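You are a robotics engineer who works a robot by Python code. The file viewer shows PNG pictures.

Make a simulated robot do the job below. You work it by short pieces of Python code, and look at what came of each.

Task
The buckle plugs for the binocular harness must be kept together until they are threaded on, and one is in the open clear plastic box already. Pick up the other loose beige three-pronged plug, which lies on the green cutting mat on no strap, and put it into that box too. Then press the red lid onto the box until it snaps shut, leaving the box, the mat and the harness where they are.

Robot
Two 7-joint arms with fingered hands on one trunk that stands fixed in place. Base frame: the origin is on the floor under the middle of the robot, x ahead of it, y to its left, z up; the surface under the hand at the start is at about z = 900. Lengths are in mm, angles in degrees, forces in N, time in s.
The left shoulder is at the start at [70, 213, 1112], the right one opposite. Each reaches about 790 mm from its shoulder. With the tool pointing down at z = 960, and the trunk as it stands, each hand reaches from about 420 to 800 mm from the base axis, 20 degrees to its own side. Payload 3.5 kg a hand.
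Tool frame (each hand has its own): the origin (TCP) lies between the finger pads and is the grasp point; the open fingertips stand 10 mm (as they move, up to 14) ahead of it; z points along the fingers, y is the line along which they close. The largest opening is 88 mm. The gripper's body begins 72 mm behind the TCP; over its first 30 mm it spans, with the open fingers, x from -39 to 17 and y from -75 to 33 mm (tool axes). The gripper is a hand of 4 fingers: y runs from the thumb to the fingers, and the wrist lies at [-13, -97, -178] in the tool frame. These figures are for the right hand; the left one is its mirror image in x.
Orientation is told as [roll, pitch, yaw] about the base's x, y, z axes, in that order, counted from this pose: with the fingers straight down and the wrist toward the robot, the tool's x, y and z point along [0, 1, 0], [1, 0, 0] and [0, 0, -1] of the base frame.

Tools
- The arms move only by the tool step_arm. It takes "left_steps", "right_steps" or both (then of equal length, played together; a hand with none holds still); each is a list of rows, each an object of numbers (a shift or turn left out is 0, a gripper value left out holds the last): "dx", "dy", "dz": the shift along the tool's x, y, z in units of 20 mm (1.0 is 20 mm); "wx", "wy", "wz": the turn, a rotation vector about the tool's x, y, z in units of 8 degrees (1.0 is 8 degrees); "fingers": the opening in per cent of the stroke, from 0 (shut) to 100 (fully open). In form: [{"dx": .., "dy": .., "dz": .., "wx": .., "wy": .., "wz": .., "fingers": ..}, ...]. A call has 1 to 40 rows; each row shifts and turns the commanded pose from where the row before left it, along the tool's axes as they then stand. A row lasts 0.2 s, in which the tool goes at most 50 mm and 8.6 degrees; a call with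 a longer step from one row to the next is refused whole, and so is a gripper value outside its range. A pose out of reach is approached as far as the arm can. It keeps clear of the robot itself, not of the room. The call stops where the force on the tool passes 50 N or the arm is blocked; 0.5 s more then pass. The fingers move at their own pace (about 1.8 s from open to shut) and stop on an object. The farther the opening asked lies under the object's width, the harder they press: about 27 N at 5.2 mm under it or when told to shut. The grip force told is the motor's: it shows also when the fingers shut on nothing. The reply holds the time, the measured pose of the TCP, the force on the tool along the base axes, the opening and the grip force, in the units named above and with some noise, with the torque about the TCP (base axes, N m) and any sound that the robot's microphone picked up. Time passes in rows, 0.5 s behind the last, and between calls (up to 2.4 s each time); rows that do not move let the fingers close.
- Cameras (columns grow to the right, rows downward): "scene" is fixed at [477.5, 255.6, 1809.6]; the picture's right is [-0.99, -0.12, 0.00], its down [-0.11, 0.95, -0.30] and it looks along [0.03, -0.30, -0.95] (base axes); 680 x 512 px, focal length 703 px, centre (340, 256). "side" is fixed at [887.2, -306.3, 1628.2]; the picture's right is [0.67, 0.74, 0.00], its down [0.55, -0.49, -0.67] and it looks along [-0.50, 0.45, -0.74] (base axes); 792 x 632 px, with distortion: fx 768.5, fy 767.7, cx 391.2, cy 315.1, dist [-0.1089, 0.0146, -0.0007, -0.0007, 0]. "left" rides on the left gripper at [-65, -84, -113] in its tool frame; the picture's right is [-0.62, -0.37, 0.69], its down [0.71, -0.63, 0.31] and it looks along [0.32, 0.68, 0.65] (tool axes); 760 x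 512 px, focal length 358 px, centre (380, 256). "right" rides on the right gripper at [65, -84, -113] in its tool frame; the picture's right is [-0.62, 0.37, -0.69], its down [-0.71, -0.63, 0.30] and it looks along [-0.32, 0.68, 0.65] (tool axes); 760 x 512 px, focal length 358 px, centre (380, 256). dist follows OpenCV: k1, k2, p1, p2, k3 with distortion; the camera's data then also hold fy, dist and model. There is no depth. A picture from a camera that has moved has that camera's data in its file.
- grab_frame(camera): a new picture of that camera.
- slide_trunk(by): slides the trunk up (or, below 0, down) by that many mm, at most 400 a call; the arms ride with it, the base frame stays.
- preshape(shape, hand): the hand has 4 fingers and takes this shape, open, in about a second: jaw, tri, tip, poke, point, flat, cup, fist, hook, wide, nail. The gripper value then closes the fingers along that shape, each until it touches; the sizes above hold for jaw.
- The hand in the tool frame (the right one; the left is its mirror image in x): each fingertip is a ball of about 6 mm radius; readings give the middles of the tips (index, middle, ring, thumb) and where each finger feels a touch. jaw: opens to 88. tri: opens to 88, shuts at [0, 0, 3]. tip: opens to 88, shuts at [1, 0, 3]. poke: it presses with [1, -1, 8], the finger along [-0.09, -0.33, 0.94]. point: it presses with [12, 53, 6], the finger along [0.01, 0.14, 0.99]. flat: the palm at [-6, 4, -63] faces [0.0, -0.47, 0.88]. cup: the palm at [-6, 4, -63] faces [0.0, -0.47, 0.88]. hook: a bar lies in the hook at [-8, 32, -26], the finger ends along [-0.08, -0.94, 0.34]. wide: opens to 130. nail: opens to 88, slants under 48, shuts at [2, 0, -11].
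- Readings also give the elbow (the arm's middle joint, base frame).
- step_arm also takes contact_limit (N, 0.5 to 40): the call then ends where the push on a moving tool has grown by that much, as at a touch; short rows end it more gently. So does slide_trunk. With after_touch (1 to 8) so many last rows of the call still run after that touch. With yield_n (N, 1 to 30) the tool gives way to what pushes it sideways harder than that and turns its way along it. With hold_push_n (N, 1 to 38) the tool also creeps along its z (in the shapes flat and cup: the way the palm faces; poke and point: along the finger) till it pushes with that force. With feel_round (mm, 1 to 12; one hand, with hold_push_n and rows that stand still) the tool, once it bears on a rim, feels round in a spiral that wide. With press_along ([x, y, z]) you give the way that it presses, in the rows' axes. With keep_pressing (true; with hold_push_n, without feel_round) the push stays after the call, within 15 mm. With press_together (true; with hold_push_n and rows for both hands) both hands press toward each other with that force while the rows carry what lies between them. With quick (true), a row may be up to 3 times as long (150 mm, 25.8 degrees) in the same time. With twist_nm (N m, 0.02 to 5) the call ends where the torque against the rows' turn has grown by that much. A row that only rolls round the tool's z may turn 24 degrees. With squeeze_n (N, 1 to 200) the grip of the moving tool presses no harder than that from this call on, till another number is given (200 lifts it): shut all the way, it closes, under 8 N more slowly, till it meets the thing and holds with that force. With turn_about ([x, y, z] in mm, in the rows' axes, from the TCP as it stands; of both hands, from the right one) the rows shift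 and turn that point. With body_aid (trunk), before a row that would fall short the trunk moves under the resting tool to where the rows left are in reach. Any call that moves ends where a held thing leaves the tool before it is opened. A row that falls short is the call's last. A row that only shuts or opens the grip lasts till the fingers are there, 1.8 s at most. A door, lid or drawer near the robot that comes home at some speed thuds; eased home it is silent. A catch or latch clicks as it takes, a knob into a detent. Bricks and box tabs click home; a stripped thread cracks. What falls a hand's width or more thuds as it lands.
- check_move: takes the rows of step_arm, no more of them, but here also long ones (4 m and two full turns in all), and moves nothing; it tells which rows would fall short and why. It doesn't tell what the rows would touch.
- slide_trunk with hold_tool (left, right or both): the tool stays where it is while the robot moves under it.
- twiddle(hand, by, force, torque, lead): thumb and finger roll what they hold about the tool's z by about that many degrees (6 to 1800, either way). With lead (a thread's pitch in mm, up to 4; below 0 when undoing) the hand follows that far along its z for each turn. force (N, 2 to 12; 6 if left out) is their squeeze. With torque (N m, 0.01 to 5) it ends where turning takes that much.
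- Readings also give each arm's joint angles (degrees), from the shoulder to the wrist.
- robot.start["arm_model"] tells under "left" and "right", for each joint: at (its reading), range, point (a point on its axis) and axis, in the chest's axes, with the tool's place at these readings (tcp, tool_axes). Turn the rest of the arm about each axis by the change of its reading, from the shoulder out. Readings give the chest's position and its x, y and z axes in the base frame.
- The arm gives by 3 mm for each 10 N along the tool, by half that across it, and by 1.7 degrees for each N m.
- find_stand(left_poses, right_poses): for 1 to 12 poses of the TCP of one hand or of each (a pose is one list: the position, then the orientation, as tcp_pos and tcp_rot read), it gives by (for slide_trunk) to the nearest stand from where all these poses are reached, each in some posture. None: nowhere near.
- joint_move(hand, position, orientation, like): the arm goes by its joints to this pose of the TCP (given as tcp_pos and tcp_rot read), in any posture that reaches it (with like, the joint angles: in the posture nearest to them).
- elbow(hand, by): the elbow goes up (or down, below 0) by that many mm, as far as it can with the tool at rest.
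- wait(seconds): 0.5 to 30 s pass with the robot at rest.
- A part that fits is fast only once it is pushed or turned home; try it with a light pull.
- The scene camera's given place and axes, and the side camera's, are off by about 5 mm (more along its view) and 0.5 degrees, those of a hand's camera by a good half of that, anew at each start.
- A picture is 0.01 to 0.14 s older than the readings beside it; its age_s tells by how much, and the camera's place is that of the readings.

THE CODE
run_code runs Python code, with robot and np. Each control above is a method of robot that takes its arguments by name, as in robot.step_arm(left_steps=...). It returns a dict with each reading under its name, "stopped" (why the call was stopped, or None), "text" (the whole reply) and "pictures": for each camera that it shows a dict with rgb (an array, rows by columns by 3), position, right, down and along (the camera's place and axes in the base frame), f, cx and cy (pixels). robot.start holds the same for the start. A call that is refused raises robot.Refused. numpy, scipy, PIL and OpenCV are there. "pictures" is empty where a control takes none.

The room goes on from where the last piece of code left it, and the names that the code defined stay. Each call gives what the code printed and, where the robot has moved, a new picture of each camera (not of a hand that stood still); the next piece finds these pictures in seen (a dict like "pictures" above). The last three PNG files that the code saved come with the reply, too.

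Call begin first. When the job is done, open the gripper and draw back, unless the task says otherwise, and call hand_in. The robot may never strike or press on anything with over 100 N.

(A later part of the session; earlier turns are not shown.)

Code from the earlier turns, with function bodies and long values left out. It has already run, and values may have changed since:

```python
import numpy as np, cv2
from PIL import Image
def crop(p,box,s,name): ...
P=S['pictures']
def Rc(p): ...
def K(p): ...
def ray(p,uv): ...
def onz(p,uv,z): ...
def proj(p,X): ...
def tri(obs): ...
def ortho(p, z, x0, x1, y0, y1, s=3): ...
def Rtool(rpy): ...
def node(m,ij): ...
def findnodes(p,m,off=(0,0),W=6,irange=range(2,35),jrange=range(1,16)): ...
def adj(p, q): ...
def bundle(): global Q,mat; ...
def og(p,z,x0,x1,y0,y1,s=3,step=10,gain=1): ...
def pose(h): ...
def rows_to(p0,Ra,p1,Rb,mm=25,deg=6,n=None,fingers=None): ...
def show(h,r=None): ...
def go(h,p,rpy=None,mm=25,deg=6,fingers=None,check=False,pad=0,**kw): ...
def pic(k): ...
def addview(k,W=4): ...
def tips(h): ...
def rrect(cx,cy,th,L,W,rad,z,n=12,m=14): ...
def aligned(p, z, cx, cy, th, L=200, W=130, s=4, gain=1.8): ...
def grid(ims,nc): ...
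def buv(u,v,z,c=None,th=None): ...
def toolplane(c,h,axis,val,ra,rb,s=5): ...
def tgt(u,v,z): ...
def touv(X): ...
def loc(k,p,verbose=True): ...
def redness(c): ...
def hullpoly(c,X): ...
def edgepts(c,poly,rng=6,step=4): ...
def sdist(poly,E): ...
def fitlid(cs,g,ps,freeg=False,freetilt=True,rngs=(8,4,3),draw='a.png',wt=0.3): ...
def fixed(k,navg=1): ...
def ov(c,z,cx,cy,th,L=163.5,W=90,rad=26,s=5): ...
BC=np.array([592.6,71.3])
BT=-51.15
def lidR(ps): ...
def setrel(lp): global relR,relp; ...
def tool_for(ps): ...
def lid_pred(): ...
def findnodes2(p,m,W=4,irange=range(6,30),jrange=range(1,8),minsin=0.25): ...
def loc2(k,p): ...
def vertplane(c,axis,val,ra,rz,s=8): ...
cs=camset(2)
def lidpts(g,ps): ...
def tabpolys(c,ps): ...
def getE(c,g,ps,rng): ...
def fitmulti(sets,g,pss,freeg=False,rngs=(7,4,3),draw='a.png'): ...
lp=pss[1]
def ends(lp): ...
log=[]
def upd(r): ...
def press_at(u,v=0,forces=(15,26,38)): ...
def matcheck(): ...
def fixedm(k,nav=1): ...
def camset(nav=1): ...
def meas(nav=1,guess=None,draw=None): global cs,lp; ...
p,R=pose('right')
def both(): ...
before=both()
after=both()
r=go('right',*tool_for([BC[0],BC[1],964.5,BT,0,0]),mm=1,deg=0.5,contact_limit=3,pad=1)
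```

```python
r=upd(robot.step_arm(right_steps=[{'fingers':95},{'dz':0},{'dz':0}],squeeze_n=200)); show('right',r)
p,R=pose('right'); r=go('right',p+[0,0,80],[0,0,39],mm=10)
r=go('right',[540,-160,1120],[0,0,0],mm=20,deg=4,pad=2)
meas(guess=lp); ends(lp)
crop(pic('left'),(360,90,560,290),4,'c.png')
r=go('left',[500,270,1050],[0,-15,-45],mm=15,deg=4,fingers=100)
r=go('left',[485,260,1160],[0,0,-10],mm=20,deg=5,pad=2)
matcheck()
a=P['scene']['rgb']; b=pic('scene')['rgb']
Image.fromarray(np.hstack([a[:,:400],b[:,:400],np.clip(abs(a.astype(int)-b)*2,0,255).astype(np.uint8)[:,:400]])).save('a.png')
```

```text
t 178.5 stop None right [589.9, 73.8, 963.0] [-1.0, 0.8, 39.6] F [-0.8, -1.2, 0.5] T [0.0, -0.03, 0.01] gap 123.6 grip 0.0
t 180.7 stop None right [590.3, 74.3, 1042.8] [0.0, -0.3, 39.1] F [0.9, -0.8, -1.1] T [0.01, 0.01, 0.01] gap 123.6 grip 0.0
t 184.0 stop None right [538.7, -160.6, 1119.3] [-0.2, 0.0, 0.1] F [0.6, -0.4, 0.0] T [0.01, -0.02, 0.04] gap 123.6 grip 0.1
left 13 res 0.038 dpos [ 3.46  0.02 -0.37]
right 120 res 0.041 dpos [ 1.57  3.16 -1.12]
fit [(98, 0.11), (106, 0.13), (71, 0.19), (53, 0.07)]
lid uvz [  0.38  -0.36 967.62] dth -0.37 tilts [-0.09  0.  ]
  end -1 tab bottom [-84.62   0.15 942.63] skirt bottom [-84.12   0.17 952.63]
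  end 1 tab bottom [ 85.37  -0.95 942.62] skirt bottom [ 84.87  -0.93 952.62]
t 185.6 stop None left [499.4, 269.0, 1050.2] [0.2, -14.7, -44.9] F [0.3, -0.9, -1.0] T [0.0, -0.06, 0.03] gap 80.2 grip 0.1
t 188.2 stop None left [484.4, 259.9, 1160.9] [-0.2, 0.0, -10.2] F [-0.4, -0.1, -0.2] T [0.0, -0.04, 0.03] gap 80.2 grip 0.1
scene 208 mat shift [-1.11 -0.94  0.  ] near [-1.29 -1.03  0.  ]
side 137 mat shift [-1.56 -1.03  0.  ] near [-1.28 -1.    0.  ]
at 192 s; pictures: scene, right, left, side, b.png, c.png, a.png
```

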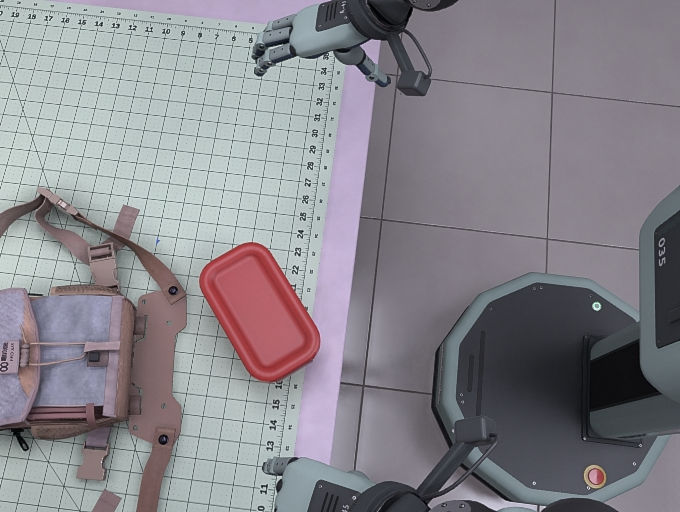

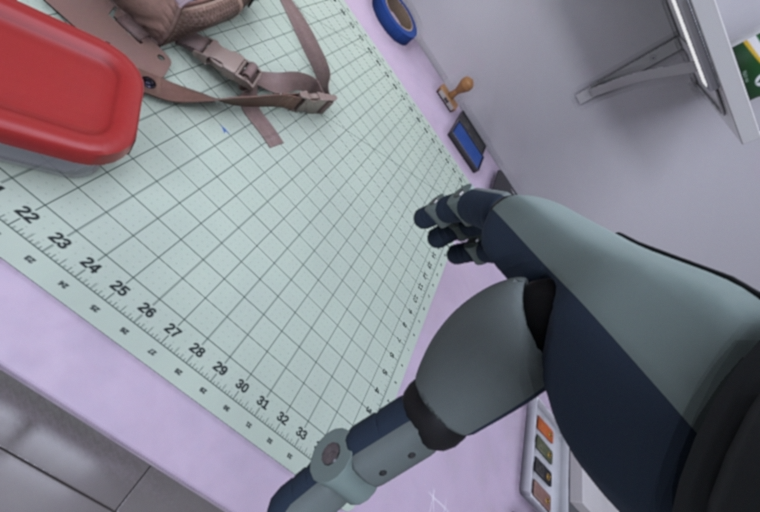

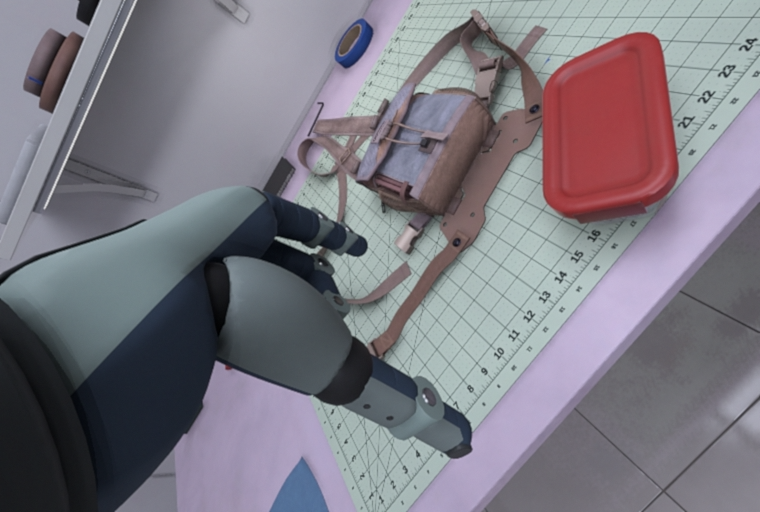

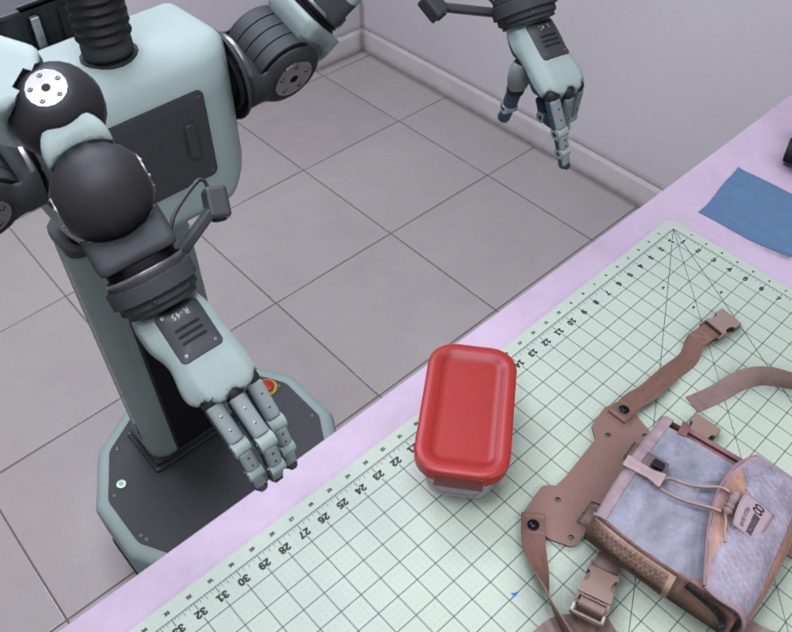

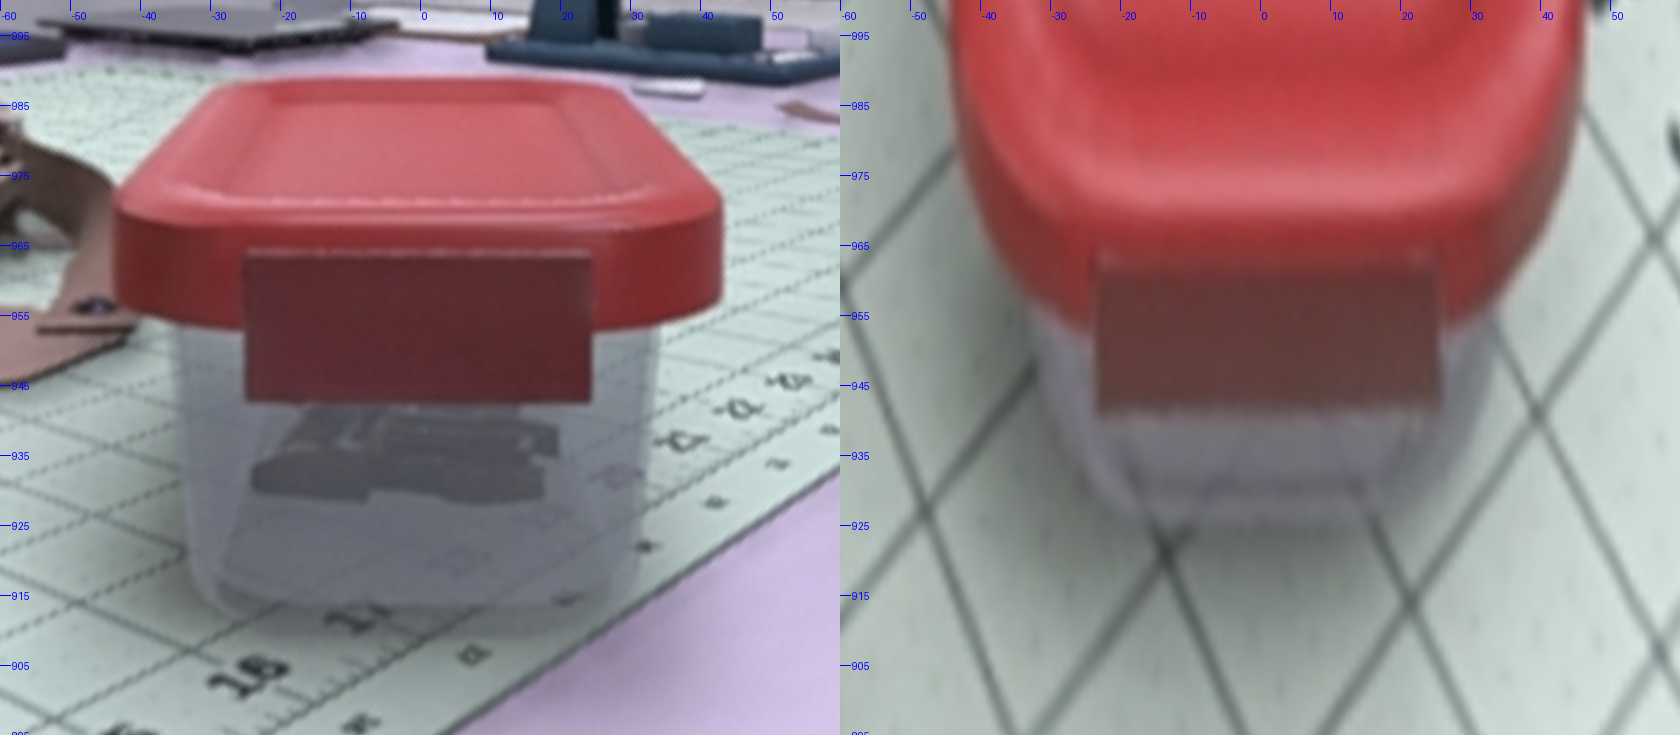

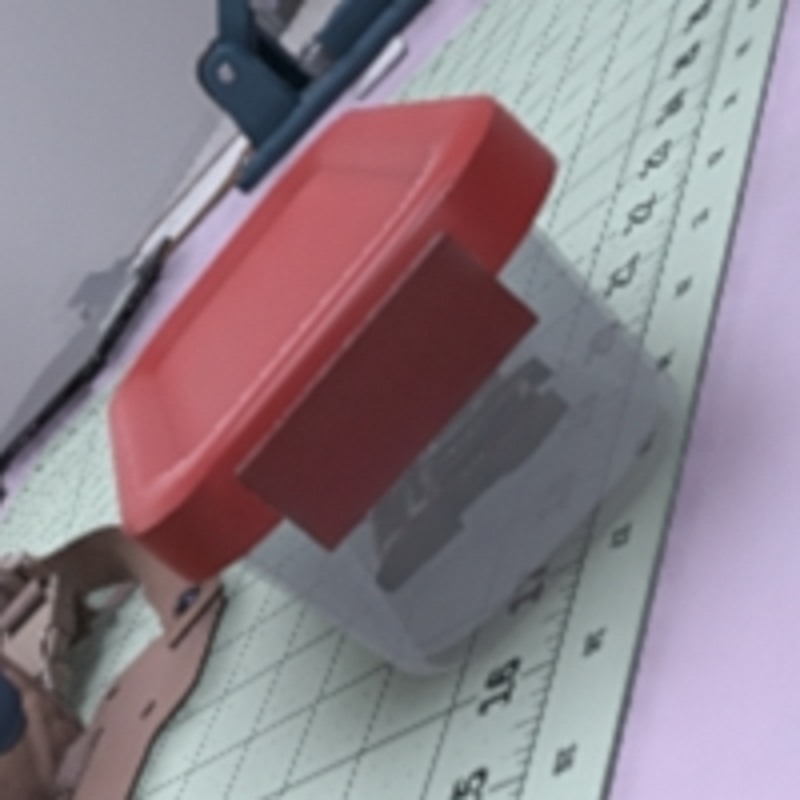

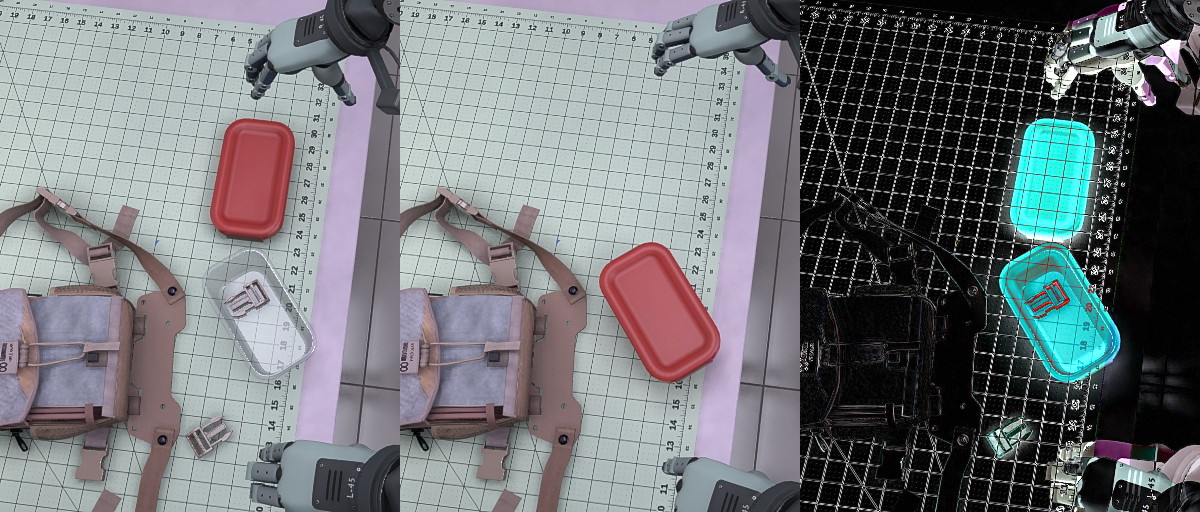

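Request:
hand_in()

```text
Handed in.
```

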